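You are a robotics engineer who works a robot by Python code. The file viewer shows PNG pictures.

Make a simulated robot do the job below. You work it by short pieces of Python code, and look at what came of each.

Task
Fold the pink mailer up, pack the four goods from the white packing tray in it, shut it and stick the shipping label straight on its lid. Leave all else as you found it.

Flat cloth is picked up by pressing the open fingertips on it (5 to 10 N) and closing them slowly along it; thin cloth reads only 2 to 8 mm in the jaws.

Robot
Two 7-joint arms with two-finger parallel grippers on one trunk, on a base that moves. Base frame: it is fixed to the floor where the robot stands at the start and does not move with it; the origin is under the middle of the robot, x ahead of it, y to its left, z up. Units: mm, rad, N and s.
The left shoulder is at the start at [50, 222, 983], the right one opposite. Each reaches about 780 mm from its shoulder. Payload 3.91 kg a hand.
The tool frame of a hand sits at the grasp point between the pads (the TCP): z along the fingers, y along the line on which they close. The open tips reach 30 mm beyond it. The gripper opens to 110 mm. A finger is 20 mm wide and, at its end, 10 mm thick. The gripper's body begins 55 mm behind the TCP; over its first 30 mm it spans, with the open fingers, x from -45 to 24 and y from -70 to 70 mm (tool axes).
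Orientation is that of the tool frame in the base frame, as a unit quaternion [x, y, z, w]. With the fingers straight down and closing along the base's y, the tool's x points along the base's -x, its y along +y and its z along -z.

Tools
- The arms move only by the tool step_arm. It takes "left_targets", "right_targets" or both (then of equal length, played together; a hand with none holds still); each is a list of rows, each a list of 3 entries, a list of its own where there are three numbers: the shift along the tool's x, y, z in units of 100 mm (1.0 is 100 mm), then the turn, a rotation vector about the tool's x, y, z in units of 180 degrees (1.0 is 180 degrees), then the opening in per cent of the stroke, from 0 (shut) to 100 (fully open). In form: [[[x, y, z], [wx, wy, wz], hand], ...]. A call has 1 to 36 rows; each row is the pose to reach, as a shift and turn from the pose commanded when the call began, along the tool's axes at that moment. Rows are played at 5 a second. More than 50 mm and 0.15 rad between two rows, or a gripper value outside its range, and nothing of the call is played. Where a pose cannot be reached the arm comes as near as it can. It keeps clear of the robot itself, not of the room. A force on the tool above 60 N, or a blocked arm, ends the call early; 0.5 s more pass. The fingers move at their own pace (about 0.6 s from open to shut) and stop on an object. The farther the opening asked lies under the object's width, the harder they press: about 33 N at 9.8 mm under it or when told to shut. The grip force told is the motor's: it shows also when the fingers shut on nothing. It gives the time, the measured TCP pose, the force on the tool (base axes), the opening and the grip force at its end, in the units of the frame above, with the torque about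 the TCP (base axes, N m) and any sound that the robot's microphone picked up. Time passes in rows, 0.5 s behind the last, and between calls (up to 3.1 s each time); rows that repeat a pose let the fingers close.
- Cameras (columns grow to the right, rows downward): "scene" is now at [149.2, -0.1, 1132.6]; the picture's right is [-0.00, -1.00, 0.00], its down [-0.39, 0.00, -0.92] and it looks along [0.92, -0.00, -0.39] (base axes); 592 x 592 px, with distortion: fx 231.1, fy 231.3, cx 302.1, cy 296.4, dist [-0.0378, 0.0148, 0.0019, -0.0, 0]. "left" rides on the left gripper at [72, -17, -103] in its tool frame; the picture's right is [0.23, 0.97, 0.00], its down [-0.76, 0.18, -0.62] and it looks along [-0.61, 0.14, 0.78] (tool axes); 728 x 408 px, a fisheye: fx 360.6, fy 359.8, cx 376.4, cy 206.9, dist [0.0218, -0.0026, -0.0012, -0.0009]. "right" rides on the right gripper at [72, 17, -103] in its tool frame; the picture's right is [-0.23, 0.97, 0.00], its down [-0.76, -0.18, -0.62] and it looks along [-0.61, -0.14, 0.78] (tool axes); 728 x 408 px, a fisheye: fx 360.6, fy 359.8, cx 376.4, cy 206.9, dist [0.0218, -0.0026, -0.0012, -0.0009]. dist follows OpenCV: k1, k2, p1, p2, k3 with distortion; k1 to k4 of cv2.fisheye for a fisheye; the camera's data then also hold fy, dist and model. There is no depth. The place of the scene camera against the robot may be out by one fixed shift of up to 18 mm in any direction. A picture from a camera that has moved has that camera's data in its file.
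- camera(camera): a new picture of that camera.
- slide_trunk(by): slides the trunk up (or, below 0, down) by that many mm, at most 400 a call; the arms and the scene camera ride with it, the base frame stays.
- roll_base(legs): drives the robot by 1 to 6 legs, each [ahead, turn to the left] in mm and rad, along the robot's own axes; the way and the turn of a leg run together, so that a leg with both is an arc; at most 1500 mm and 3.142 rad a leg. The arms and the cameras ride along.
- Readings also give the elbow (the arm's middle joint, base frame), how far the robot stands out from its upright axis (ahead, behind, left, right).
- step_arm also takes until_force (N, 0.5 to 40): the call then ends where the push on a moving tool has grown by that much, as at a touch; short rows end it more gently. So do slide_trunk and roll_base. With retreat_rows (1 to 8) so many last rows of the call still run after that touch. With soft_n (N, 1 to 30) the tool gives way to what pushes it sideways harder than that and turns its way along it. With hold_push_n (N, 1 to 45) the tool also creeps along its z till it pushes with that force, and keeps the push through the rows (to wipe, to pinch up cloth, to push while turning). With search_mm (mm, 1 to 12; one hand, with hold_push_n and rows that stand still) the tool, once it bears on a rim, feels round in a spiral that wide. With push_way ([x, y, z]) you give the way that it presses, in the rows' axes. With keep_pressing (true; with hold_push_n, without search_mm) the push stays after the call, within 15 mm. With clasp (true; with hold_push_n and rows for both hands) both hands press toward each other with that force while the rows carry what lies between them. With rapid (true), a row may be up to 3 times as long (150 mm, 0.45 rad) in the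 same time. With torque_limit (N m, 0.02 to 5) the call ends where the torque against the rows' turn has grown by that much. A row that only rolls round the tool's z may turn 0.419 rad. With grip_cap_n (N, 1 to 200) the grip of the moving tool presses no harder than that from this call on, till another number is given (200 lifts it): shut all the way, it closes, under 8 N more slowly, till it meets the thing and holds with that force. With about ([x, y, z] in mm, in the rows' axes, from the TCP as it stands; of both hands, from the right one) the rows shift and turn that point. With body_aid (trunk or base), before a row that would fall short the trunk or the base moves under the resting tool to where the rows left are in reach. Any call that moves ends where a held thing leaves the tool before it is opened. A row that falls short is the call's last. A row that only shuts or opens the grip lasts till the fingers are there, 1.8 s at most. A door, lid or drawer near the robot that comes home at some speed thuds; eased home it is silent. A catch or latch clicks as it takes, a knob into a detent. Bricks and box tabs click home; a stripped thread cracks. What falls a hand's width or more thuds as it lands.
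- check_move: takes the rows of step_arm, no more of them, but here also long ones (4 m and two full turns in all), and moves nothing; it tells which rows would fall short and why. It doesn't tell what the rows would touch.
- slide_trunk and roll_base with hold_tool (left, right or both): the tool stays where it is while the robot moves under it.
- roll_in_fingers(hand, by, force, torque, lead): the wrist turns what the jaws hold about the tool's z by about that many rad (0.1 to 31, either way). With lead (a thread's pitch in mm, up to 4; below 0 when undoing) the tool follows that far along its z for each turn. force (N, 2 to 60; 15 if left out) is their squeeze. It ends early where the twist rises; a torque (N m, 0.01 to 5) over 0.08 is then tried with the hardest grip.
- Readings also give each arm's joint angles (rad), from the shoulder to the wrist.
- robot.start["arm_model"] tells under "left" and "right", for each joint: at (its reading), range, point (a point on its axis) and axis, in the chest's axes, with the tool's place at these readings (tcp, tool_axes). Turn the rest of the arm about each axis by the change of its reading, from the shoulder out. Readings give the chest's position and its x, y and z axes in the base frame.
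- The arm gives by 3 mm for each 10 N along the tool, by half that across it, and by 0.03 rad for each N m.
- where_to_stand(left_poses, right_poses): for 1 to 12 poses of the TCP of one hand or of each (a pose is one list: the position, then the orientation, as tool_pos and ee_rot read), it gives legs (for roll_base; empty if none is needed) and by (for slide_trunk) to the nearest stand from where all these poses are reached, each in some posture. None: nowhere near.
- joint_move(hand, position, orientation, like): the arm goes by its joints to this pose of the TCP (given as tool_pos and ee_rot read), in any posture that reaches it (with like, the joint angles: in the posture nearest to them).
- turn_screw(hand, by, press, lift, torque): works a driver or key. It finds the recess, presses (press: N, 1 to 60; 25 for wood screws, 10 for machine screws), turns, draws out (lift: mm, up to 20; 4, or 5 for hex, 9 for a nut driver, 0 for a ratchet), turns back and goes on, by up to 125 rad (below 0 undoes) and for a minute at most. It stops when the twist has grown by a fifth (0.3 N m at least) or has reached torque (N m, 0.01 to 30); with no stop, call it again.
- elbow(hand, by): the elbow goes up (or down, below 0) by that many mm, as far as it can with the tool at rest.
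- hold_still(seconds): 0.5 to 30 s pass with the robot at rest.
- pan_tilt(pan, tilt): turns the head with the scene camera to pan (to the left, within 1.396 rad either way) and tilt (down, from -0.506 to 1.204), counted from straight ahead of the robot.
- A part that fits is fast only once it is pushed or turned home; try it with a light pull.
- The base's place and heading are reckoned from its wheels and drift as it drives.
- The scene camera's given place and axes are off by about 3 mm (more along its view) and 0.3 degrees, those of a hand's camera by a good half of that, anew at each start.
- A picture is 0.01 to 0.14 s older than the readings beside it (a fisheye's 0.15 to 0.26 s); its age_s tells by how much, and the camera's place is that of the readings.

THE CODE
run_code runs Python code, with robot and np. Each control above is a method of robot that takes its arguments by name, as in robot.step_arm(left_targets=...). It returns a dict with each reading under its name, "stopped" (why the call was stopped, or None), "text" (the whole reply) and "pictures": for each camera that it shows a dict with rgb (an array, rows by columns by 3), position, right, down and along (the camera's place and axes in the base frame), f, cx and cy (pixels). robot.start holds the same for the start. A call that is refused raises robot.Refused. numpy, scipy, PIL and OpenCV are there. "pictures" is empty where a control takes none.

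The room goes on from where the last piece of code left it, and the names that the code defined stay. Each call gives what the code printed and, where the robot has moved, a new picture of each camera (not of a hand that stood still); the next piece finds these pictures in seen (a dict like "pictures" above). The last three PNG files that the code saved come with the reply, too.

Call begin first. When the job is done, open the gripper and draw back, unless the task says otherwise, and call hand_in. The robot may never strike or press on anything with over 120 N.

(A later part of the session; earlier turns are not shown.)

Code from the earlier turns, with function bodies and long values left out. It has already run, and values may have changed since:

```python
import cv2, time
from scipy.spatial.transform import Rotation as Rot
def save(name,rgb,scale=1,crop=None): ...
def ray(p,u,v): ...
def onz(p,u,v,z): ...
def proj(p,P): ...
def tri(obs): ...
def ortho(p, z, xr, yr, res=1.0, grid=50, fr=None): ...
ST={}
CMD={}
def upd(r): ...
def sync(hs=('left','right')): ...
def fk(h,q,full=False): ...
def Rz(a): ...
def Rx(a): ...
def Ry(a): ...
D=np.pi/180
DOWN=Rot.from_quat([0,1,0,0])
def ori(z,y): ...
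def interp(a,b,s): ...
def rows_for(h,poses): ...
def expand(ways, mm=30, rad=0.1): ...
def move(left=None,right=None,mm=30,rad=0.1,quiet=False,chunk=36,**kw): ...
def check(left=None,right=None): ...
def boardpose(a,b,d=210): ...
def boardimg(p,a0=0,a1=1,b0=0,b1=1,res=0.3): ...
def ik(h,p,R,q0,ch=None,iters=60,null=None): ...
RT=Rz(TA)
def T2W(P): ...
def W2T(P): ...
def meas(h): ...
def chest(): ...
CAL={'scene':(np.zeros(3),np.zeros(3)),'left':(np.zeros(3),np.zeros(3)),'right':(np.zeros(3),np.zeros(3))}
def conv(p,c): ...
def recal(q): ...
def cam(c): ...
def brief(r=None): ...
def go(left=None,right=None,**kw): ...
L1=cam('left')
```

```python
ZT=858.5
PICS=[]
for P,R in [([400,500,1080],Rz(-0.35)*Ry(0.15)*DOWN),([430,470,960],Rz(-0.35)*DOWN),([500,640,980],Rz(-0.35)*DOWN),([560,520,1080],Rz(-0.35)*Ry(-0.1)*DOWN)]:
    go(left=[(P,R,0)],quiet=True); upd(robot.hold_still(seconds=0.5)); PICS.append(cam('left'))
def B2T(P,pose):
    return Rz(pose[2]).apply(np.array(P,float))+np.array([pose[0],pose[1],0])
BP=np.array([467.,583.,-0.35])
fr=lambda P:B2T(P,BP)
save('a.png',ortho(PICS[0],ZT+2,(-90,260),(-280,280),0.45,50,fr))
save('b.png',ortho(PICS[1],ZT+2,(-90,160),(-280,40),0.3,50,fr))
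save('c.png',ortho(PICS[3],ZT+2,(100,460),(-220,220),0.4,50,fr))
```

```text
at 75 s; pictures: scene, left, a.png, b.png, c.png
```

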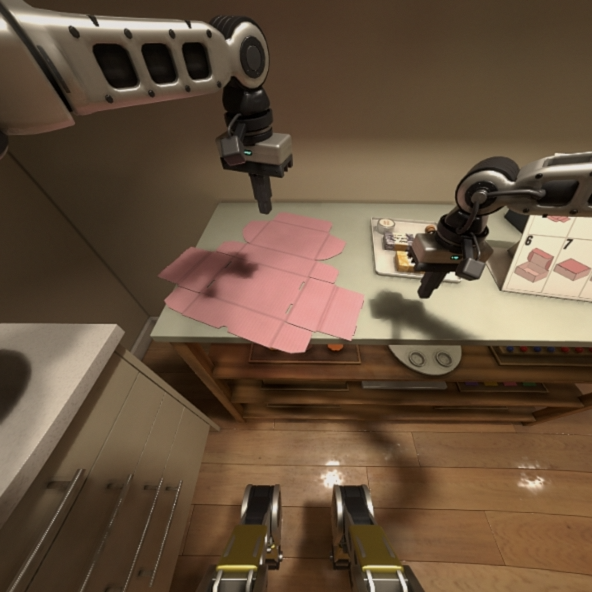

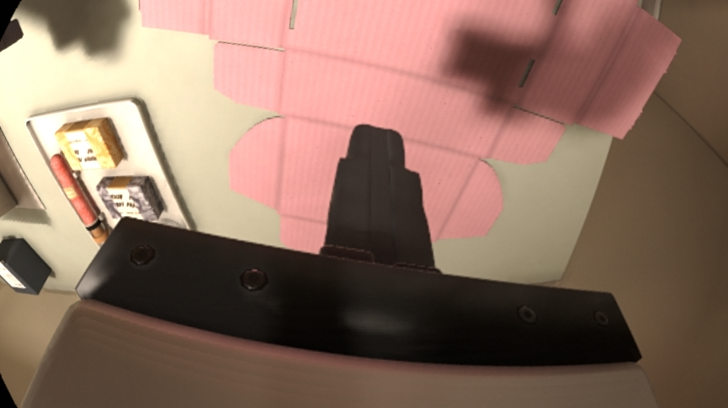

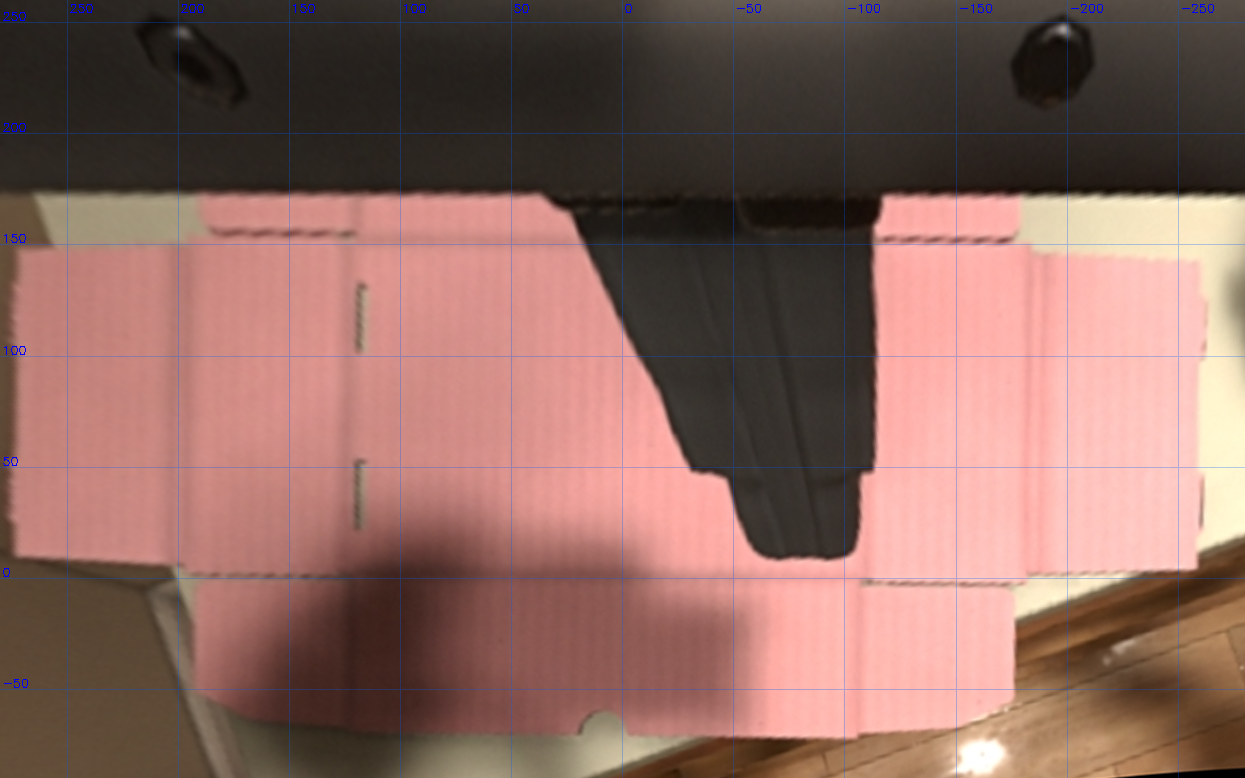

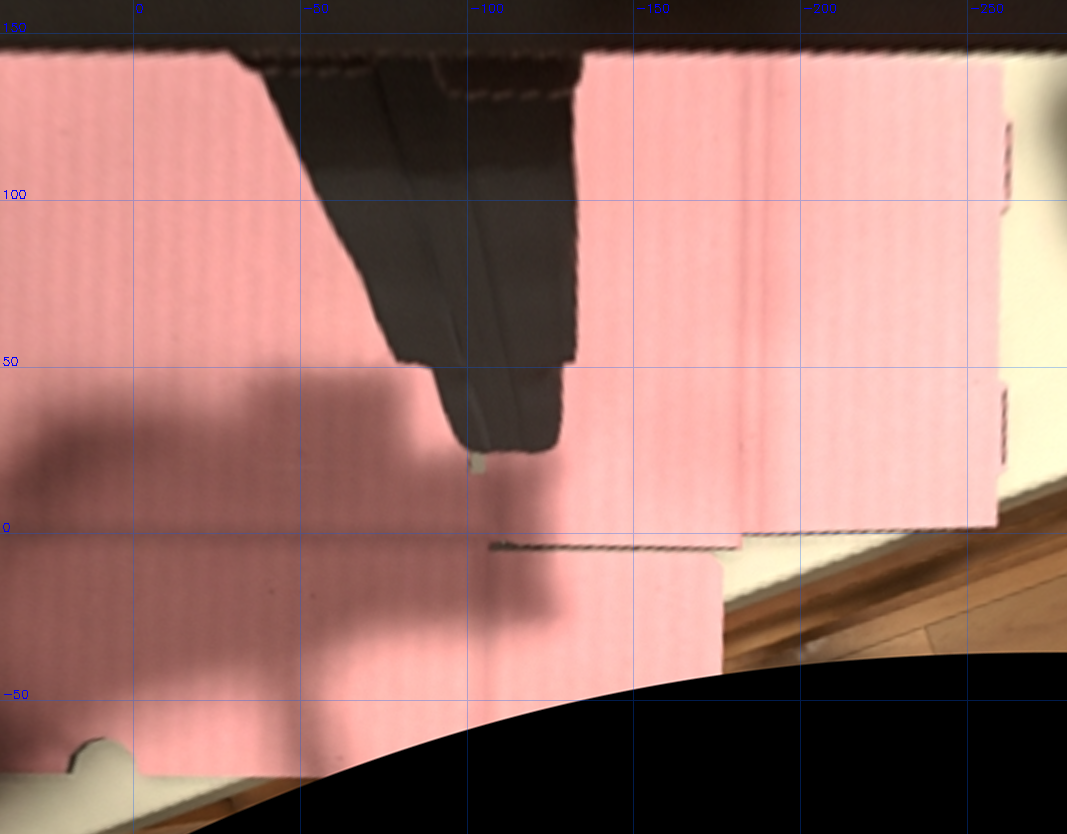

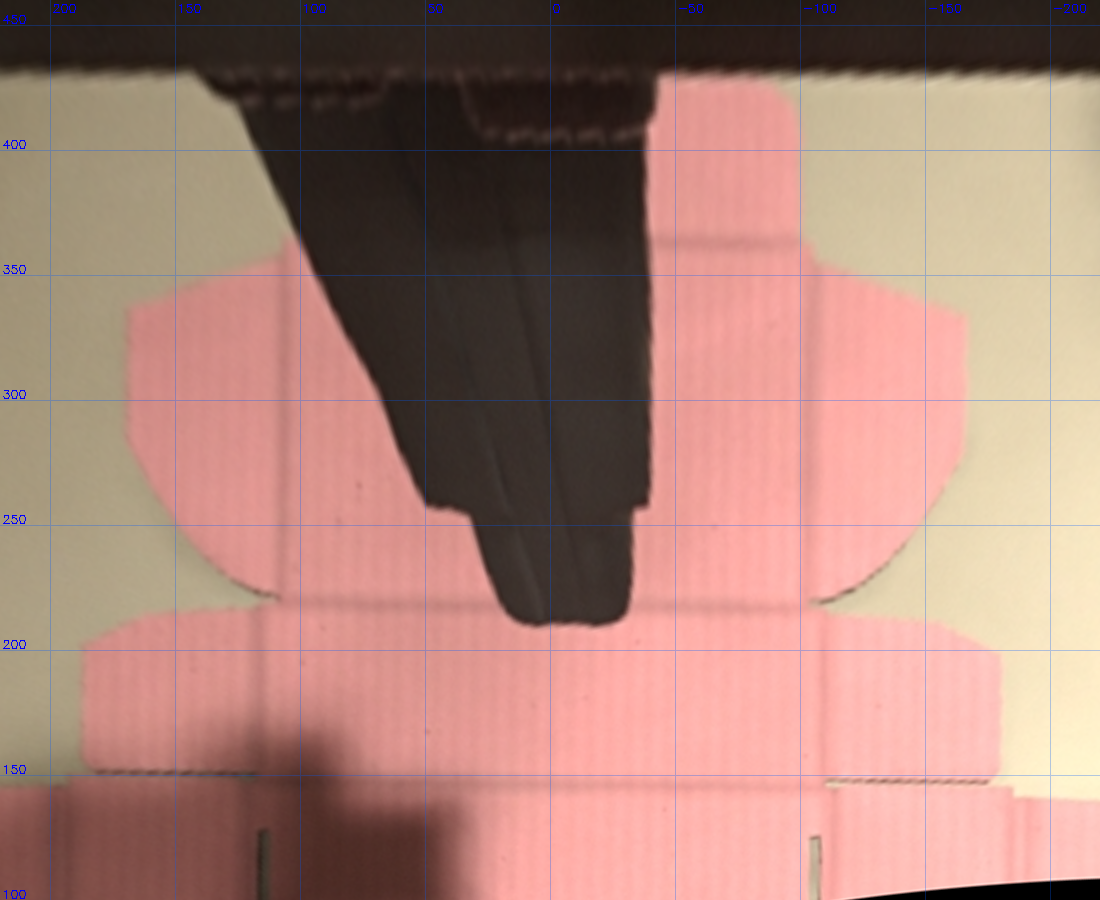

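```python
from scipy.optimize import least_squares
from scipy.ndimage import map_coordinates, gaussian_filter
def mir(poly,s): return [(x,s*y) for x,y in poly]
PAN={}  # name: (parent, hinge point, axis, polygon)
PAN['base']=(None,None,None,[(0,116.5),(150,116.5),(150,-116.5),(0,-116.5)])
PAN['F']=('base',(0,0),(0,1,0),[(0,113.5),(-71,113.5),(-71,11),(-63,8),(-60,0),(-63,-8),(-71,-11),(-71,-113.5),(0,-113.5)])
PAN['B']=('base',(150,0),(0,-1,0),[(150,113.5),(222,113.5),(222,-113.5),(150,-113.5)])
PAN['lid']=('B',(222,0),(0,-1,0),[(222,106),(368,106),(368,-106),(222,-106)])
PAN['tuck']=('lid',(368,0),(0,-1,0),[(368,103),(420,103),(432,96),(436,85),(436,-85),(432,-96),(420,-103),(368,-103)])
ear=[(-3,113.5),(-3,180),(-7,184),(-54,184),(-65,161),(-69,113.5)]
for n,s in(('L',1),('R',-1)):
    PAN['eF'+n]=('F',(0,s*113.5),(s,0,0),mir(ear,s))
    PAN['eB'+n]=('B',(0,s*113.5),(s,0,0),mir([(150-x,y) for x,y in ear],s))
    PAN['o'+n]=('base',(0,s*116.5),(s,0,0),mir([(-2,116.5),(-2,191),(152,191),(152,116.5)],s))
    PAN['s'+n]=('o'+n,(0,s*191),(s,0,0),mir([(2.5,191),(2.5,199),(147.5,199),(147.5,191)],s))
    PAN['i'+n]=('s'+n,(0,s*199),(s,0,0),mir([(3,199),(4.5,267),(22,267),(23,269.5),(49,269.5),(50,267),(100,267),(101,269.5),(127,269.5),(128,267),(145.5,267),(147,199)],s))
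    PAN['d'+n]=('lid',(0,s*106),(s,0,0),mir([(223,106),(225,118),(232,133),(243,146),(263,160),(287,168),(339,168),(360,106)],s))
def panT(n,ang):
    par,hp,ax,_=PAN[n]
    if par is None: return np.eye(3),np.zeros(3)
    R,t=panT(par,ang); c=np.array([hp[0],hp[1],0.]); Ri=Rot.from_rotvec(np.array(ax,float)*ang.get(n,0)*D).as_matrix()
    return R@Ri,t+R@(c-Ri@c)
ZB=ZT+1.5
def pt(n,xy,ang,pose=None):
    pose=BP if pose is None else pose
    R,t=panT(n,ang); P=np.atleast_2d(np.array(xy,float))
    if P.shape[1]==2: P=np.c_[P,np.zeros(len(P))]
    Q=B2T(P@R.T+t,pose)+[0,0,ZB]
    return Q if np.ndim(xy)==2 else Q[0]
def dense(poly,step=5):
    out=[]
    for a,b in zip(poly,poly[1:]+poly[:1]):
        a=np.array(a,float);b=np.array(b,float);k=max(1,int(np.linalg.norm(b-a)/step))
        out+= [a+(b-a)*j/k for j in range(k)]
    return np.array(out)
def overlay(p,ang,pose=None,scale=2,crop=None,only=None,extra=None):
    im=cv2.resize(np.ascontiguousarray(p['rgb']),None,fx=scale,fy=scale,interpolation=cv2.INTER_CUBIC)
    for n in PAN:
        if only is not None and n not in only: continue
        uv=(proj(p,pt(n,dense(PAN[n][3],4),ang,pose))+0.5)*scale-0.5
        for u,v in uv:
            if 0<=u<im.shape[1] and 0<=v<im.shape[0]: cv2.circle(im,(int(u*8),int(v*8)),8,(0,60,255),-1,cv2.LINE_AA,3)
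    if extra is not None:
        for u,v in (proj(p,extra)+0.5)*scale-0.5:
            if abs(u)<1e4 and abs(v)<1e4: cv2.circle(im,(int(u),int(v)),3,(0,255,0),-1)
    if crop is not None: im=im[crop[1]*scale:crop[3]*scale,crop[0]*scale:crop[2]*scale]
    return im
def pinkness(p):
    if 'pk' not in p:
        a=p['rgb'].astype(float); p['pk']=gaussian_filter((a[...,0]-2*a[...,1]+a[...,2]+0.5*(a[...,0]-a[...,1]))/(a.sum(2)/3+25),0.6)
    return p['pk']
# free outline of the flat blank: points and outward normals
import matplotlib.path as mpath
def outline(names=None):
    O=[]
    paths=[mpath.Path(np.array(PAN[n][3])) for n in PAN]
    for n in PAN:
        if names and n not in names: continue
        poly=PAN[n][3]; pa=mpath.Path(np.array(poly))
        for a,b in zip(poly,poly[1:]+poly[:1]):
            a=np.array(a,float);b=np.array(b,float);L=np.linalg.norm(b-a)
            if L<10: continue
            nn=np.array([b[1]-a[1],a[0]-b[0]])/L
            if pa.contains_point((a+b)/2+nn*0.5): nn=-nn
            for s in np.arange(4,L-3,6):
                c=a+(b-a)*s/L
                if not any(q.contains_point(c+nn*d) for q in paths for d in (3,8)): O.append((n,c,nn))
    return O
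OUT=outline(); print(len(OUT))
def edges(p,ang,pose,O=None,rng=6):
    pk=pinkness(p); g=p['rgb'].astype(float).sum(2)/3; res=[]
    for n,c,nn in (O or OUT):
        uv=proj(p,pt(n,[c,c+nn,c+[nn[1],-nn[0]]],ang,pose)); t=uv[2]-uv[0]; t/=np.linalg.norm(t)+1e-9; m=np.array([t[1],-t[0]])
        if m@(uv[1]-uv[0])<0: m=-m
        s=np.arange(-rng-2,rng+2.01,0.25); q=uv[0]+s[:,None]*m
        if q.min()<2 or q[:,0].max()>pk.shape[1]-3 or q[:,1].max()>pk.shape[0]-3: continue
        v=map_coordinates(pk,[q[:,1],q[:,0]],order=1); b=map_coordinates(g,[q[:,1],q[:,0]],order=1)
        d=v[:-12]-v[12:]; k=int(np.argmax(d))
        if d[k]<0.17 or k==0 or k==len(d)-1 or b[min(k+16,len(b)-1)]<95 or b[k]<70: continue
        mid=(v[k]+v[k+12])/2; j=k+np.argmax(v[k:k+13]<mid); ss=s[j-1]+0.25*(v[j-1]-mid)/(v[j-1]-v[j]+1e-9)
        res.append((n,c,uv[0]+ss*m,m))
    return res
def eres(p,E,ang,pose):
    out=[]
    for n in set(e[0] for e in E):
        e=[x for x in E if x[0]==n]
        uv=proj(p,pt(n,np.array([x[1] for x in e]),ang,pose)); out.append(((uv-np.array([x[2] for x in e]))*np.array([x[3] for x in e])).sum(1))
    return np.concatenate(out) if out else np.zeros(0)
def fitpose(ps,pose,ang={},O=None,rngs=(12,6,3)):
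    pose=np.array(pose,float)
    for rg in rngs:
        Es=[edges(p,ang,pose,O,rg) for p in ps]
        r=least_squares(lambda x:np.concatenate([eres(p,E,ang,x) for p,E in zip(ps,Es)]),pose,loss='soft_l1',f_scale=0.7,x_scale=[1,1,0.01]); pose=r.x
    return pose,len(r.fun),float(np.sqrt(np.mean(r.fun**2)))
BP=np.array([469.,590.,-0.345])
for p in PICS+[L1]: print(fitpose([p],BP))
save('a.png',overlay(PICS[0],{},fitpose([PICS[0]],BP)[0]))
save('b.png',overlay(PICS[3],{},fitpose([PICS[3]],BP)[0]))
```

```text
Traceback (most recent call last):
  File "code19", line 54, in <module>
    import matplotlib.path as mpath
ModuleNotFoundError: No module named 'matplotlib'
at 75 s; pictures: none, as the robot has not moved
```

```python
def inpoly(poly,c): return cv2.pointPolygonTest(np.array(poly,np.float32),(float(c[0]),float(c[1])),False)>0
def outline(names=None):
    O=[]
    for n in PAN:
        if names and n not in names: continue
        poly=PAN[n][3]
        for a,b in zip(poly,poly[1:]+poly[:1]):
            a=np.array(a,float);b=np.array(b,float);L=np.linalg.norm(b-a)
            if L<10: continue
            nn=np.array([b[1]-a[1],a[0]-b[0]])/L
            if inpoly(poly,(a+b)/2+nn*0.5): nn=-nn
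            for s in np.arange(4,L-3,6):
                c=a+(b-a)*s/L
                if not any(inpoly(PAN[q][3],c+nn*d) for q in PAN for d in (3,8)): O.append((n,c,nn))
    return O
OUT=outline(); print(len(OUT))
def edges(p,ang,pose,O=None,rng=6):
    pk=pinkness(p); g=p['rgb'].astype(float).sum(2)/3; res=[]
    for n,c,nn in (O or OUT):
        uv=proj(p,pt(n,[c,c+nn,c+[nn[1],-nn[0]]],ang,pose)); t=uv[2]-uv[0]; t/=np.linalg.norm(t)+1e-9; m=np.array([t[1],-t[0]])
        if m@(uv[1]-uv[0])<0: m=-m
        s=np.arange(-rng-2,rng+2.01,0.25); q=uv[0]+s[:,None]*m
        if q.min()<2 or q[:,0].max()>pk.shape[1]-3 or q[:,1].max()>pk.shape[0]-3: continue
        v=map_coordinates(pk,[q[:,1],q[:,0]],order=1); b=map_coordinates(g,[q[:,1],q[:,0]],order=1)
        d=v[:-12]-v[12:]; k=int(np.argmax(d))
        if d[k]<0.17 or k==0 or k==len(d)-1 or b[min(k+16,len(b)-1)]<95 or b[k]<70: continue
        mid=(v[k]+v[k+12])/2; j=k+np.argmax(v[k:k+13]<mid); ss=s[j-1]+0.25*(v[j-1]-mid)/(v[j-1]-v[j]+1e-9)
        res.append((n,c,uv[0]+ss*m,m))
    return res
def eres(p,E,ang,pose):
    out=[]
    for n in sorted(set(e[0] for e in E)):
        e=[x for x in E if x[0]==n]
        uv=proj(p,pt(n,np.array([x[1] for x in e]),ang,pose)); out.append(((uv-np.array([x[2] for x in e]))*np.array([x[3] for x in e])).sum(1))
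    return np.concatenate(out) if out else np.zeros(0)
def fitpose(ps,pose,ang={},O=None,rngs=(12,6,3)):
    pose=np.array(pose,float)
    for rg in rngs:
        Es=[edges(p,ang,pose,O,rg) for p in ps]
        r=least_squares(lambda x:np.concatenate([eres(p,E,ang,x) for p,E in zip(ps,Es)]),pose,loss='soft_l1',f_scale=0.7,x_scale=[1,1,0.01]); pose=r.x
    return pose,len(r.fun),float(np.sqrt(np.mean(r.fun**2)))
BP=np.array([469.,590.,-0.345])
for p in PICS+[L1]: print(fitpose([p],BP))
save('a.png',overlay(PICS[0],{},fitpose([PICS[0]],BP)[0]))
save('b.png',overlay(PICS[3],{},fitpose([PICS[3]],BP)[0]))
```

```text
304
(array([470.46 , 590.326,  -0.36 ]), 81, 0.6939187519081049)
(array([468.563, 590.336,  -0.361]), 51, 0.7127527339263523)
(array([468.997, 585.93 ,  -0.365]), 57, 0.784532584007055)
(array([466.367, 589.369,  -0.362]), 131, 1.0807906562837164)
(array([469.189, 589.223,  -0.361]), 61, 0.5545649082080931)
at 75 s; pictures: a.png, b.png
```

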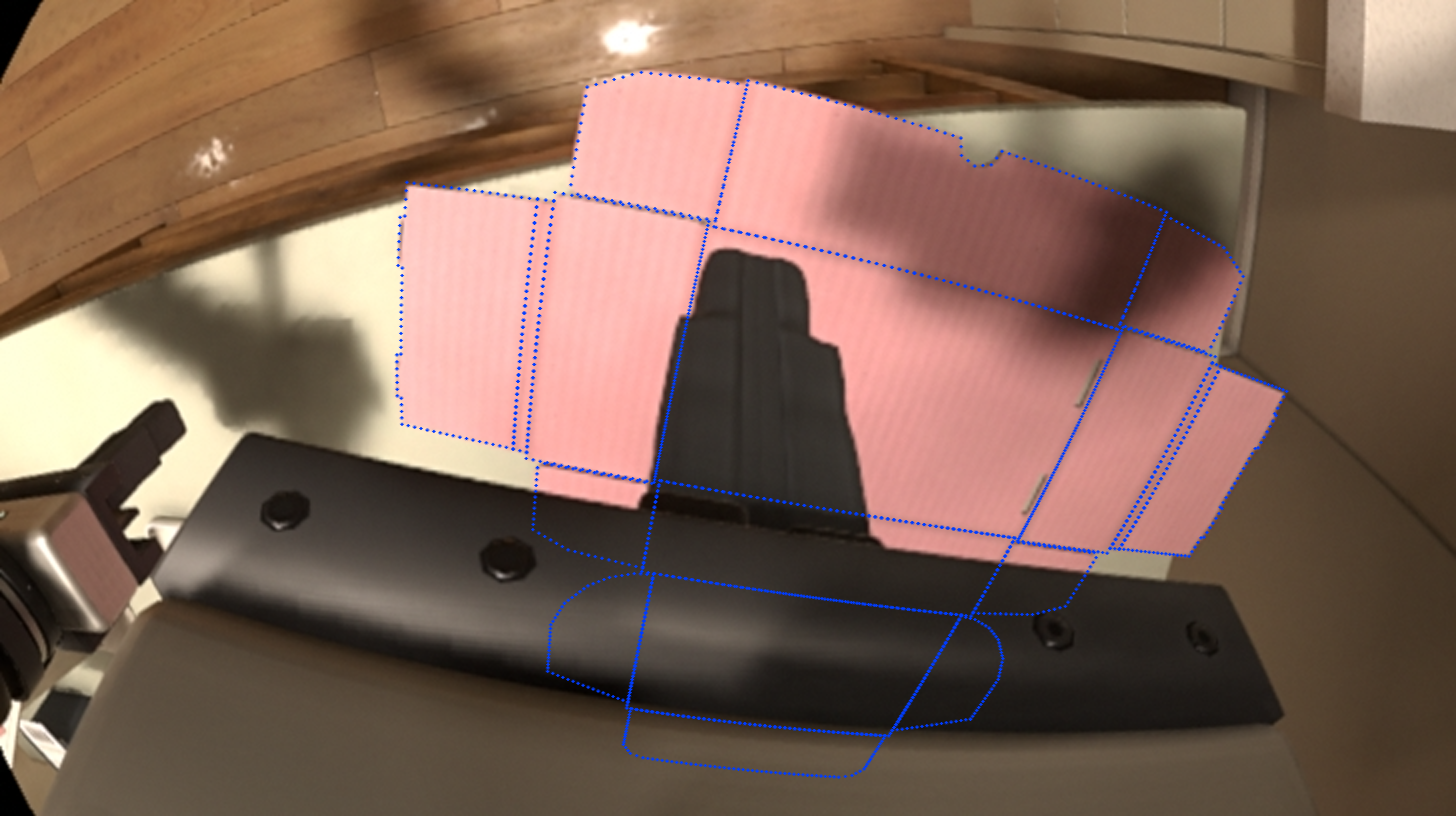

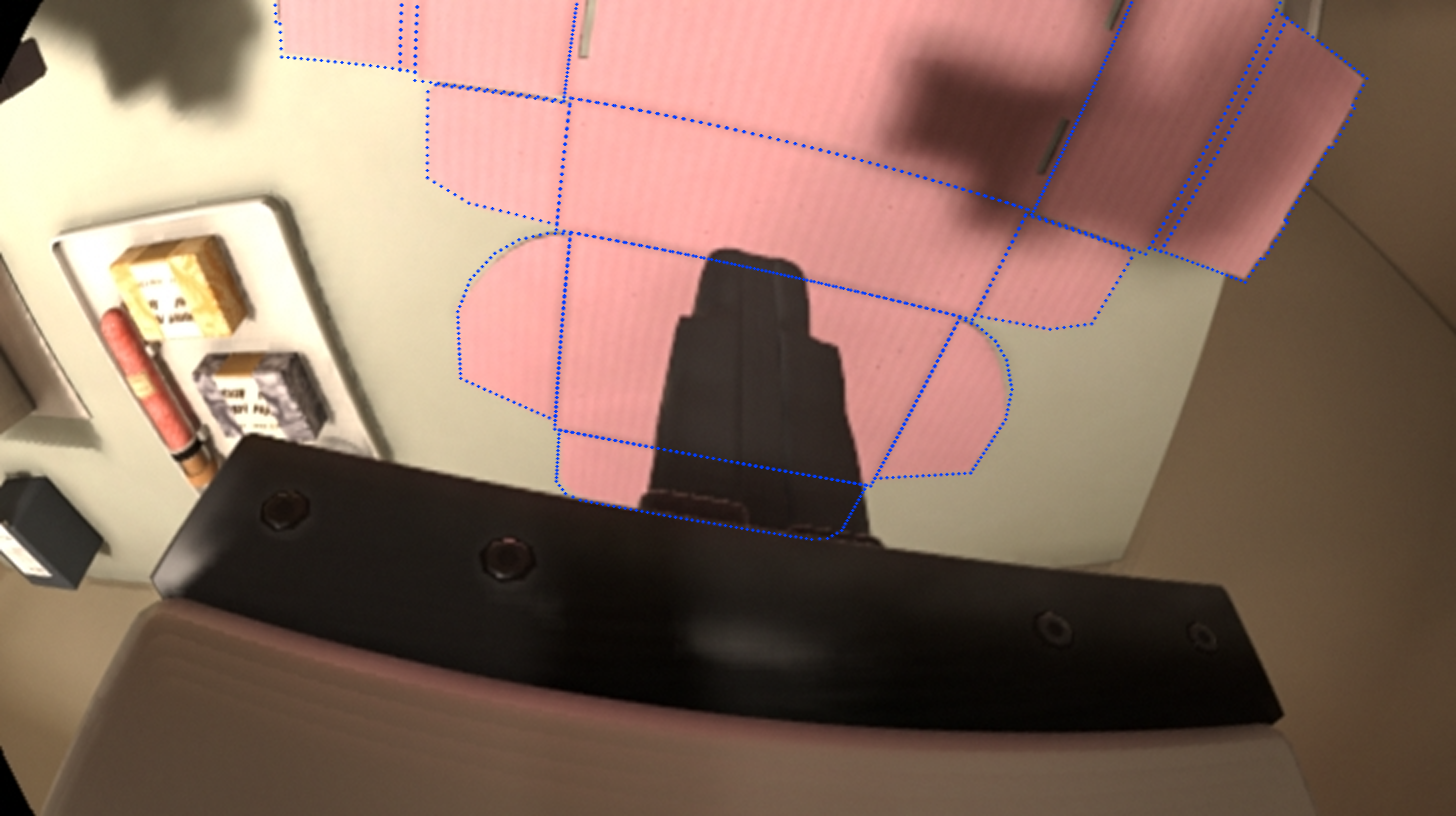

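```python
for P,R in [([450,600,1020],Rz(-1.2)*DOWN),([440,560,1050],Rz(0.4)*DOWN),([420,680,1130],Rz(-0.4)*DOWN)]:
    go(left=[(P,R,0)],quiet=True); upd(robot.hold_still(seconds=0.5)); PICS.append(cam('left'))
SP=[cam('scene')]
robot.pan_tilt(pan=0.3,tilt=0.75); SP.append(cam('scene'))
robot.pan_tilt(pan=-0.2,tilt=0.95); SP.append(cam('scene'))
robot.pan_tilt(pan=0.0,tilt=0.85)
RP=[]
for P,R in [([420,330,1000],Rz(0.0)*DOWN),([450,380,1040],Rz(1.0)*DOWN),([420,420,1050],Rz(-0.3)*DOWN),([520,380,1000],Rz(0.4)*Ry(-0.2)*DOWN),([400,250,1100],Rz(0.7)*DOWN)]:
    go(right=[(P,R,0)],quiet=True); upd(robot.hold_still(seconds=0.5)); RP.append(cam('right'))
BP=np.array([469,589.5,-0.361])
for p in PICS+RP+SP: print(p['name'],fitpose([p],BP))
```

```text
! right off cmd by [-0.5 -2.   2.2] mm 0.007 rad
  ! right off cmd by [-0.9 -1.7  2.3] mm 0.004 rad
  ! right off cmd by [-0.8 -2.1  3. ] mm 0.006 rad
left (array([470.466, 590.337,  -0.36 ]), 81, 0.6947145847330747)
left (array([468.586, 590.35 ,  -0.361]), 50, 0.7125321436614643)
left (array([469.001, 585.931,  -0.365]), 57, 0.7863742258607471)
left (array([466.363, 589.361,  -0.362]), 131, 1.0814106574048923)
left (array([467.882, 591.518,  -0.366]), 83, 1.0536389932980899)
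left (array([469.921, 586.428,  -0.355]), 89, 1.0663834156131555)
left (array([469.21 , 588.541,  -0.361]), 104, 0.5740702241836314)
right (array([470.01 , 596.474,  -0.361]), 51, 0.9353839856300616)
right (array([468.596, 593.418,  -0.36 ]), 116, 1.1721100241605)
right (array([469.559, 596.685,  -0.36 ]), 83, 0.9624914969029774)
right (array([469.385, 592.861,  -0.361]), 56, 0.9384679968728178)
right (array([468.474, 595.111,  -0.354]), 40, 1.0403521333325556)
scene (array([475.312, 580.068,  -0.355]), 224, 1.0147668370729015)
scene (array([476.537, 579.686,  -0.356]), 224, 1.0400172698115566)
scene (array([474.691, 580.325,  -0.355]), 224, 1.0779116016019934)
at 101 s; pictures: scene, right, left
```

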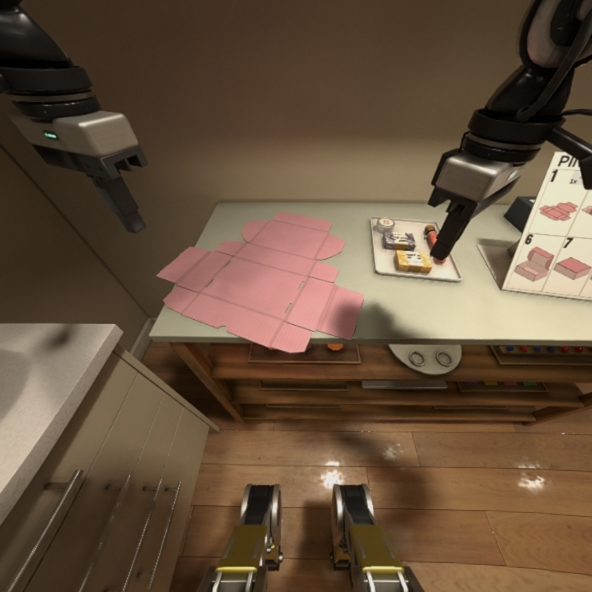

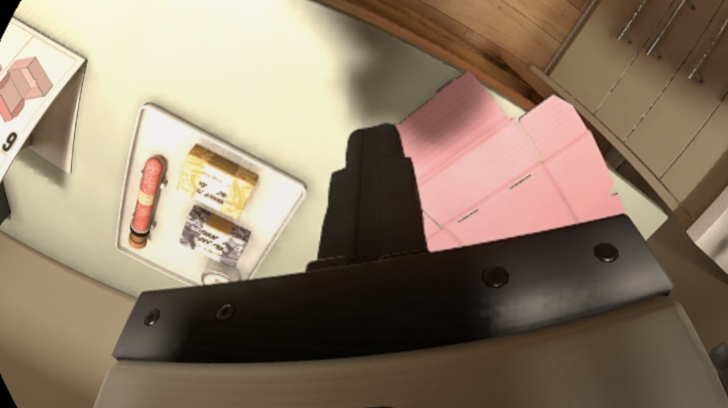

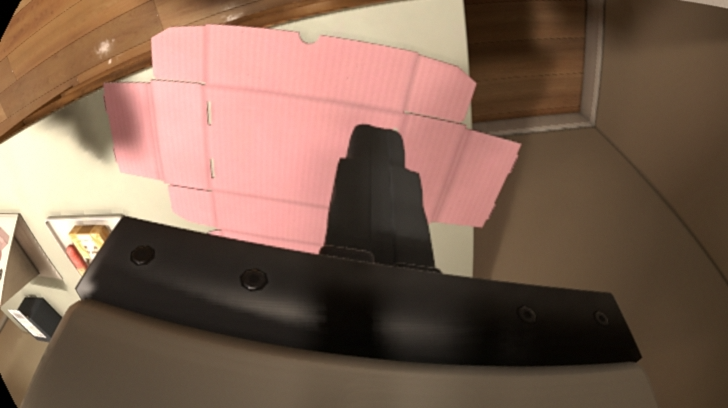

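```python
ALL=PICS+RP+SP+[L1]
def setcal(x):
    CAL['scene']=(x[0:3],x[3:6]);CAL['left']=(x[6:9],x[9:12]);CAL['right']=(x[12:15],x[15:18])
    for p in ALL: recal(p)
Es=[edges(p,{},fitpose([p],BP)[0],None,3) for p in ALL]
sig=np.r_[[12]*3,[0.005]*3,[2]*3,[0.004]*3,[2]*3,[0.004]*3]
EA=[(np.array([e[1] for e in E]),np.array([e[2] for e in E]),np.array([e[3] for e in E])) for E in Es]
def f(x):
    setcal(x[:18]); out=[x[:18]/sig*2.0]
    for p,(c,uv,m) in zip(ALL,EA):
        out.append(((proj(p,pt('base',c*x[21],{},x[18:21]))-uv)*m).sum(1)-x[22])
    return np.concatenate(out)
r=least_squares(f,np.r_[np.zeros(18),BP,1,0],loss='soft_l1',x_scale=np.r_[sig,1,1,0.01,0.01,1])
print(r.x[:18].reshape(6,3)*np.array([1,1000,1,1000,1,1000])[:,None],r.x[18:],np.sqrt(np.mean(r.fun**2)))
setcal(r.x[:18]); BP=r.x[18:21]
for p in ALL: print(p['name'],fitpose([p],BP))
save('a.png',ortho(SP[0],ZT,(280,1000),(0,850),0.7,50))
```

```text
[[  8.802   8.481 -11.9  ]
 [ -4.689  -4.657   2.509]
 [  1.47   -0.163   5.355]
 [  0.704   1.052   2.799]
 [  0.341  -0.671   4.187]
 [  0.282  -4.077   4.052]] [470.798 591.666  -0.365   0.99    0.321] 0.8835634187984085
left (array([472.848, 594.303,  -0.365]), 78, 1.3807499811890722)
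left (array([472.611, 594.865,  -0.365]), 44, 0.8185892277961686)
left (array([471.971, 594.592,  -0.369]), 56, 1.0608268666654015)
left (array([468.196, 593.416,  -0.364]), 122, 1.5365832627060338)
left (array([468.358, 587.495,  -0.36 ]), 77, 0.6968491216832661)
left (array([472.2  , 595.254,  -0.373]), 88, 0.9998237489036138)
left (array([472.746, 595.634,  -0.369]), 96, 0.9049345264901318)
right (array([470.449, 592.589,  -0.361]), 44, 1.1651526672100483)
right (array([472.849, 595.837,  -0.377]), 111, 1.2580992783218965)
right (array([469.544, 596.697,  -0.36 ]), 72, 1.6297463778201575)
right (array([473.724, 594.793,  -0.375]), 57, 0.7911619257492363)
right (array([472.842, 593.909,  -0.364]), 38, 0.9811214916023104)
scene (array([471.479, 594.834,  -0.372]), 221, 0.8679657721256222)
scene (array([471.83 , 595.421,  -0.372]), 220, 0.9016610901395089)
scene (array([471.113, 594.599,  -0.373]), 221, 0.8602149762499238)
left (array([472.138, 595.426,  -0.375]), 53, 0.6872271632294324)
at 101 s; pictures: a.png
```

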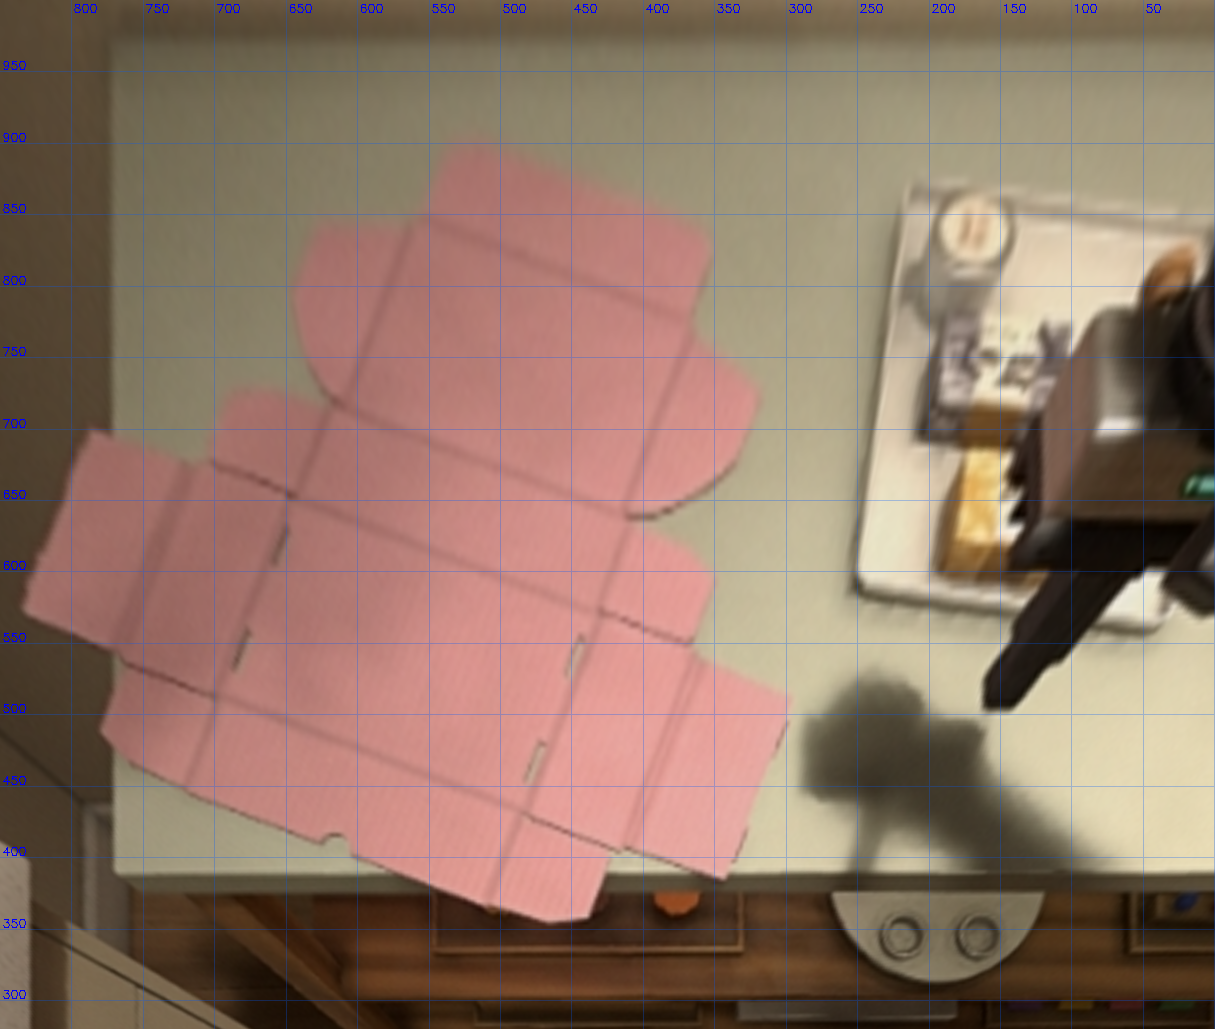

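```python
x0=r.x.copy(); print(r.status,r.nfev,r.cost)
def f(x):
    setcal(x[:18]); out=[x[:18]/sig*2.0]
    for p,(c,uv,m) in zip(ALL,EA):
        out.append(((proj(p,pt('base',c*x[21],{},x[18:21])+[0,0,x[23]])-uv)*m).sum(1)-x[22])
    return np.concatenate(out)
x0=np.r_[x0,0]
for it in range(2):
    r=least_squares(f,x0,loss='soft_l1',x_scale=np.r_[sig,1,1,0.01,0.01,1,1],diff_step=None,jac='3-point',ftol=1e-12,xtol=1e-12); x0=r.x
    print(r.status,r.nfev,r.cost); print(r.x[:18].reshape(6,3)*np.array([1,1000,1,1000,1,1000])[:,None],r.x[18:],np.sqrt(np.mean(r.fun**2)))
setcal(r.x[:18])
for p,(c,uv,m) in zip(ALL,EA):
    g=lambda y:((proj(p,pt('base',c*r.x[21],{},y)+[0,0,r.x[23]])-uv)*m).sum(1)-r.x[22]
    q=least_squares(g,r.x[18:21],loss='soft_l1'); print(p['name'],q.x,np.sqrt(np.mean(g(r.x[18:21])**2)).round(2),np.sqrt(np.mean(q.fun**2)).round(2))
```

```text
2 13 450.8209781307098
2 5 449.9462169266632
[[  8.974   8.451 -10.919]
 [ -4.723  -4.765   2.427]
 [  1.471   0.478   4.531]
 [  0.664   1.028   2.691]
 [  0.434  -0.063   3.446]
 [ -0.019  -3.992   3.846]] [470.734 591.606  -0.365   0.989   0.324   1.219] 0.8784233952472993
2 5 449.9462169266629
[[  8.974   8.451 -10.919]
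 [ -4.723  -4.765   2.427]
 [  1.471   0.478   4.531]
 [  0.664   1.028   2.691]
 [  0.434  -0.063   3.446]
 [ -0.019  -3.992   3.846]] [470.734 591.606  -0.365   0.989   0.324   1.219] 0.8784233952108222
left [471.69  591.662  -0.364] 0.93 0.66
left [470.841 592.053  -0.364] 0.8 0.75
left [471.47  591.477  -0.368] 0.74 0.49
left [469.976 591.118  -0.364] 1.02 0.98
left [470.023 591.17   -0.368] 1.15 0.82
left [469.991 590.318  -0.36 ] 0.91 0.8
left [470.787 592.036  -0.364] 0.65 0.59
right [471.288 592.287  -0.366] 1.22 1.02
right [470.374 591.401  -0.366] 1.18 1.13
right [470.514 593.734  -0.366] 1.42 0.93
right [472.473 590.991  -0.368] 1.53 0.74
right [470.288 591.13   -0.36 ] 1.11 1.02
scene [470.668 591.444  -0.365] 0.45 0.45
scene [471.013 591.859  -0.365] 0.44 0.43
scene [470.433 591.332  -0.365] 0.47 0.46
left [470.117 591.817  -0.364] 0.63 0.46
at 101 s; pictures: none, as the robot has not moved
```

```python
SC=r.x[21]; BP=r.x[18:21].copy(); ZB=861.0; ZT=859.0
for n in list(PAN):
    par,hp,ax,poly=PAN[n]; PAN[n]=(par,None if hp is None else (hp[0]*SC,hp[1]*SC),ax,[(x*SC,y*SC) for x,y in poly])
OUT=outline()
def eres(p,E,ang,pose):
    out=[]
    for n in sorted(set(e[0] for e in E)):
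        e=[x for x in E if x[0]==n]
        uv=proj(p,pt(n,np.array([x[1] for x in e]),ang,pose)); out.append(((uv-np.array([x[2] for x in e]))*np.array([x[3] for x in e])).sum(1)-0.32)
    return np.concatenate(out) if out else np.zeros(0)
print(fitpose(SP,BP),fitpose(PICS,BP))
def toolview(p,pose,x=10,res=0.15):
    Z,Y=np.meshgrid(np.arange(-65,45,res),np.arange(-85,85,res),indexing='ij')
    P=pose[1].apply(np.stack([np.full(Z.size,x),Y.ravel(),Z.ravel()],1))+pose[0]
    uv=proj(p,P).astype(np.float32).reshape(Z.shape+(2,))
    im=cv2.remap(np.ascontiguousarray(p['rgb']),uv[...,0],uv[...,1],cv2.INTER_CUBIC)
    im=(255*(im/255.)**0.5).astype(np.uint8)
    for z in range(-60,41,10): r_=int((z+65)/res); cv2.line(im,(0,r_),(im.shape[1],r_),(0,90,255),1); cv2.putText(im,str(z),(2,r_-2),0,0.4,(0,0,255),1)
    for y in range(-80,81,10): c_=int((y+85)/res); cv2.line(im,(c_,0),(c_,im.shape[0]),(0,90,255),1); cv2.putText(im,str(y),(c_+2,12),0,0.4,(0,0,255),1)
    return im
save('a.png',toolview(cam('left'),meas('left')))
go(left=[([420,620,1100],Rz(-0.4)*DOWN,100)],quiet=True); upd(robot.hold_still(seconds=0.5))
save('b.png',toolview(cam('left'),meas('left')))
```

```text
(array([470.9  , 591.587,  -0.365]), 675, 0.4588840395251604) (array([470.77 , 591.461,  -0.365]), 601, 0.8959923730814732)
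at 103 s; pictures: scene, left, a.png, b.png
```

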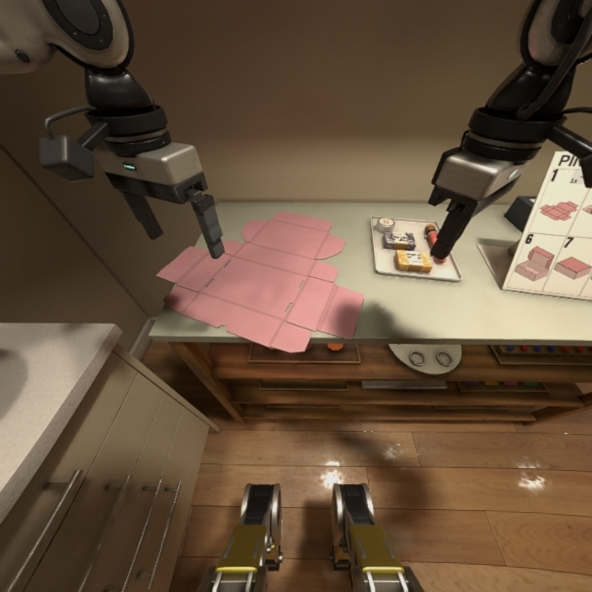

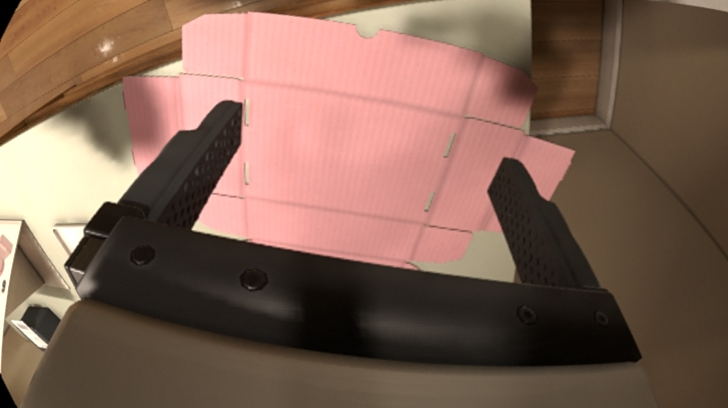

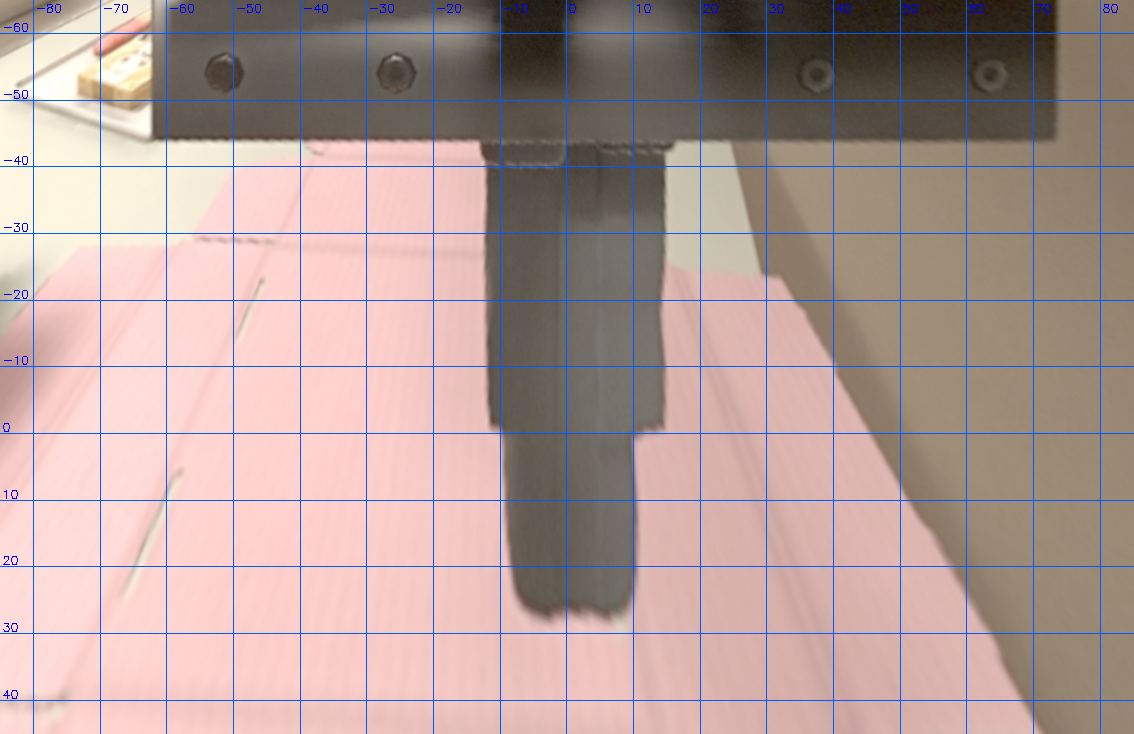

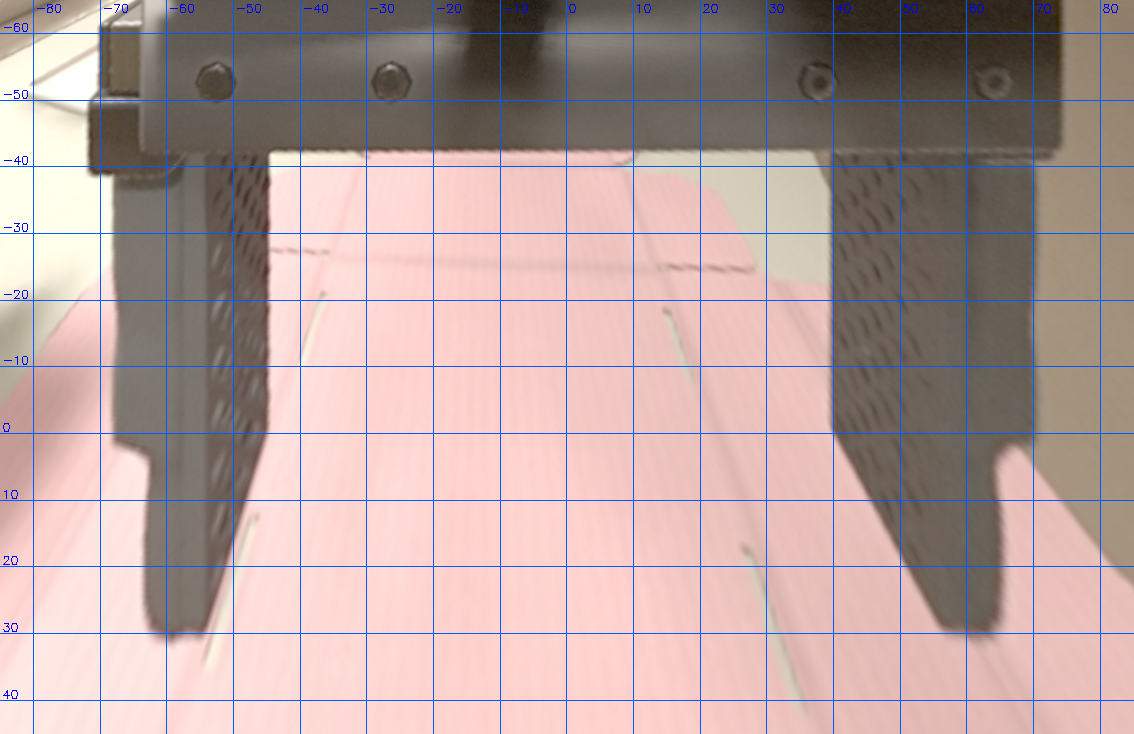

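```python
def boxd(P,lo,hi):
    lo=np.array(lo,float);hi=np.array(hi,float); q=np.abs(P-(lo+hi)/2)-(hi-lo)/2
    return np.linalg.norm(np.maximum(q,0),axis=1)+np.minimum(q.max(1),0)
def handboxes(h,g):
    w=g*0.55; s=-1 if h=='left' else 1
    return {'tip+':([-10,w,0],[10,w+10,30]),'tip-':([-10,-w-10,0],[10,-w,30]),'f+':([-10,w,-55],[10,w+14,0]),'f-':([-10,-w-14,-55],[10,-w,0]),
     'body':([-45,-70,-110],[26,70,-55]),'wrist':([-45,-45,-235],[45,45,-110]),'cam':([55,s*19-24,-138],[104,s*19+24,-90]),'brk':([24,s*10-15,-150],[70,s*10+15,-110])}
def handpts(h,pose,g):
    out=[]
    for lo,hi in handboxes(h,g).values():
        G=np.stack(np.meshgrid(*[np.linspace(a,b,max(2,int((b-a)/20)+1)) for a,b in zip(lo,hi)],indexing='ij'),-1).reshape(-1,3); out.append(G)
    return pose[1].apply(np.vstack(out))+pose[0]
def handd(h,pose,g,P):
    Q=pose[1].inv().apply(P-pose[0]); return {k:boxd(Q,*b).min() for k,b in handboxes(h,g).items()}
PG={}
for n in PAN:
    poly=np.array(PAN[n][3]); lo,hi=poly.min(0),poly.max(0)
    G=[(x,y) for x in np.arange(lo[0],hi[0],6) for y in np.arange(lo[1],hi[1],6) if inpoly(poly,(x,y))]
    PG[n]=np.vstack([dense(PAN[n][3],3),np.array(G).reshape(-1,2)])
def clear(h,pose,g,ang,bp=None,lim=10):
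    out=[]
    for n in PAN:
        d=handd(h,pose,g,pt(n,PG[n],ang,bp)); k=min(d,key=d.get)
        if d[k]<lim: out.append('%s/%s:%.0f'%(n,k,d[k]))
    H=handpts(h,pose,g); m=H[:,0]>386
    if m.any() and H[m,2].min()-ZT<lim: out.append('table:%.0f'%(H[m,2].min()-ZT))
    return out
def hh(pl,gl,pr,gr): return min(handd('left',pl,gl,handpts('right',pr,gr)).values())
def force(h,t=0.6):
    upd(robot.hold_still(seconds=t)); return W2T(ST[h+'_contact_force'])
def rel(h,d,R=None,g=None): return [(CMD[h][0]+np.array(d,float),R or CMD[h][1],g)]
def press(h,N=10,maxd=30):
    r=move(**{h:rel(h,[0,0,-maxd])},mm=2,until_force=4,quiet=True)
    z0=meas(h)[0][2]
    for i in range(4):
        F=force(h,0.5)[2]
        if F>N-1.5: break
        move(**{h:rel(h,[0,0,-min(3,(N-F)*0.35)])},quiet=True)
    print('press',h,'z',meas(h)[0][2].round(1),'F',W2T(ST[h+'_contact_force']),'T',W2T(ST[h+'_wrist_torque']))
sync()
HP=np.array([92.,40.])
Ph=pt('base',HP,{}); Rh=Rz(BP[2])*DOWN; print(Ph)
go(left=[(Ph+[0,0,45],Rh,100)]); sync(['left'])
press('left',10)
```

```text
[570.953 596.108 861.   ]
t=104.9 stopped=None
  l p=[570.4, 595.6, 904.8] F=[0.2, -0.6, 0.4] T=[0.03, -0.01, 0.02] w=109.9 gf=0.1 q=[1.51, 0.35, -1.83, 0.98, 1.69, -1.31, 0.23]
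  r p=[399.2, 249.5, 1101.7] F=[-0.3, 0.3, -0.7] T=[-0.03, 0.01, -0.02] w=0.0 gf=24.5 q=[2.09, 0.83, -1.85, 1.94, -1.21, 1.55, -2.76]
t=107.2 stopped=stopped in row 9 (left hand): the force on the tool changed by as much as was asked; the commanded pose now lies on the row's line, as far along as the tool got
  l p=[570.7, 596.6, 893.0] F=[-0.3, 0.4, 1.2] T=[0.04, -0.02, -0.01] w=109.9 gf=0.0 q=[1.49, 0.35, -1.82, 0.96, 1.67, -1.29, 0.23]
  r p=[399.3, 249.4, 1101.6] F=[-1.1, -0.6, 0.2] T=[-0.02, 0.03, 0.01] w=0.0 gf=23.7 q=[2.09, 0.83, -1.85, 1.94, -1.21, 1.55, -2.76]
  >>stopped in row 9 (left hand): the force on the tool changed by as much as was asked; the commanded pose now lies on the row's line, as far along as the tool got
  ! left off cmd by [ 0.  -0.1  4. ] mm 0.003 rad
  ! left off cmd by [ 0.  -0.1  4.7] mm 0.003 rad
  ! left off cmd by [ 0.  -0.1  5.3] mm 0.003 rad
press left z 892.7 F [-3.35   0.479 10.9  ] T [0.115 0.093 0.02 ]
at 111 s; pictures: scene, left
```

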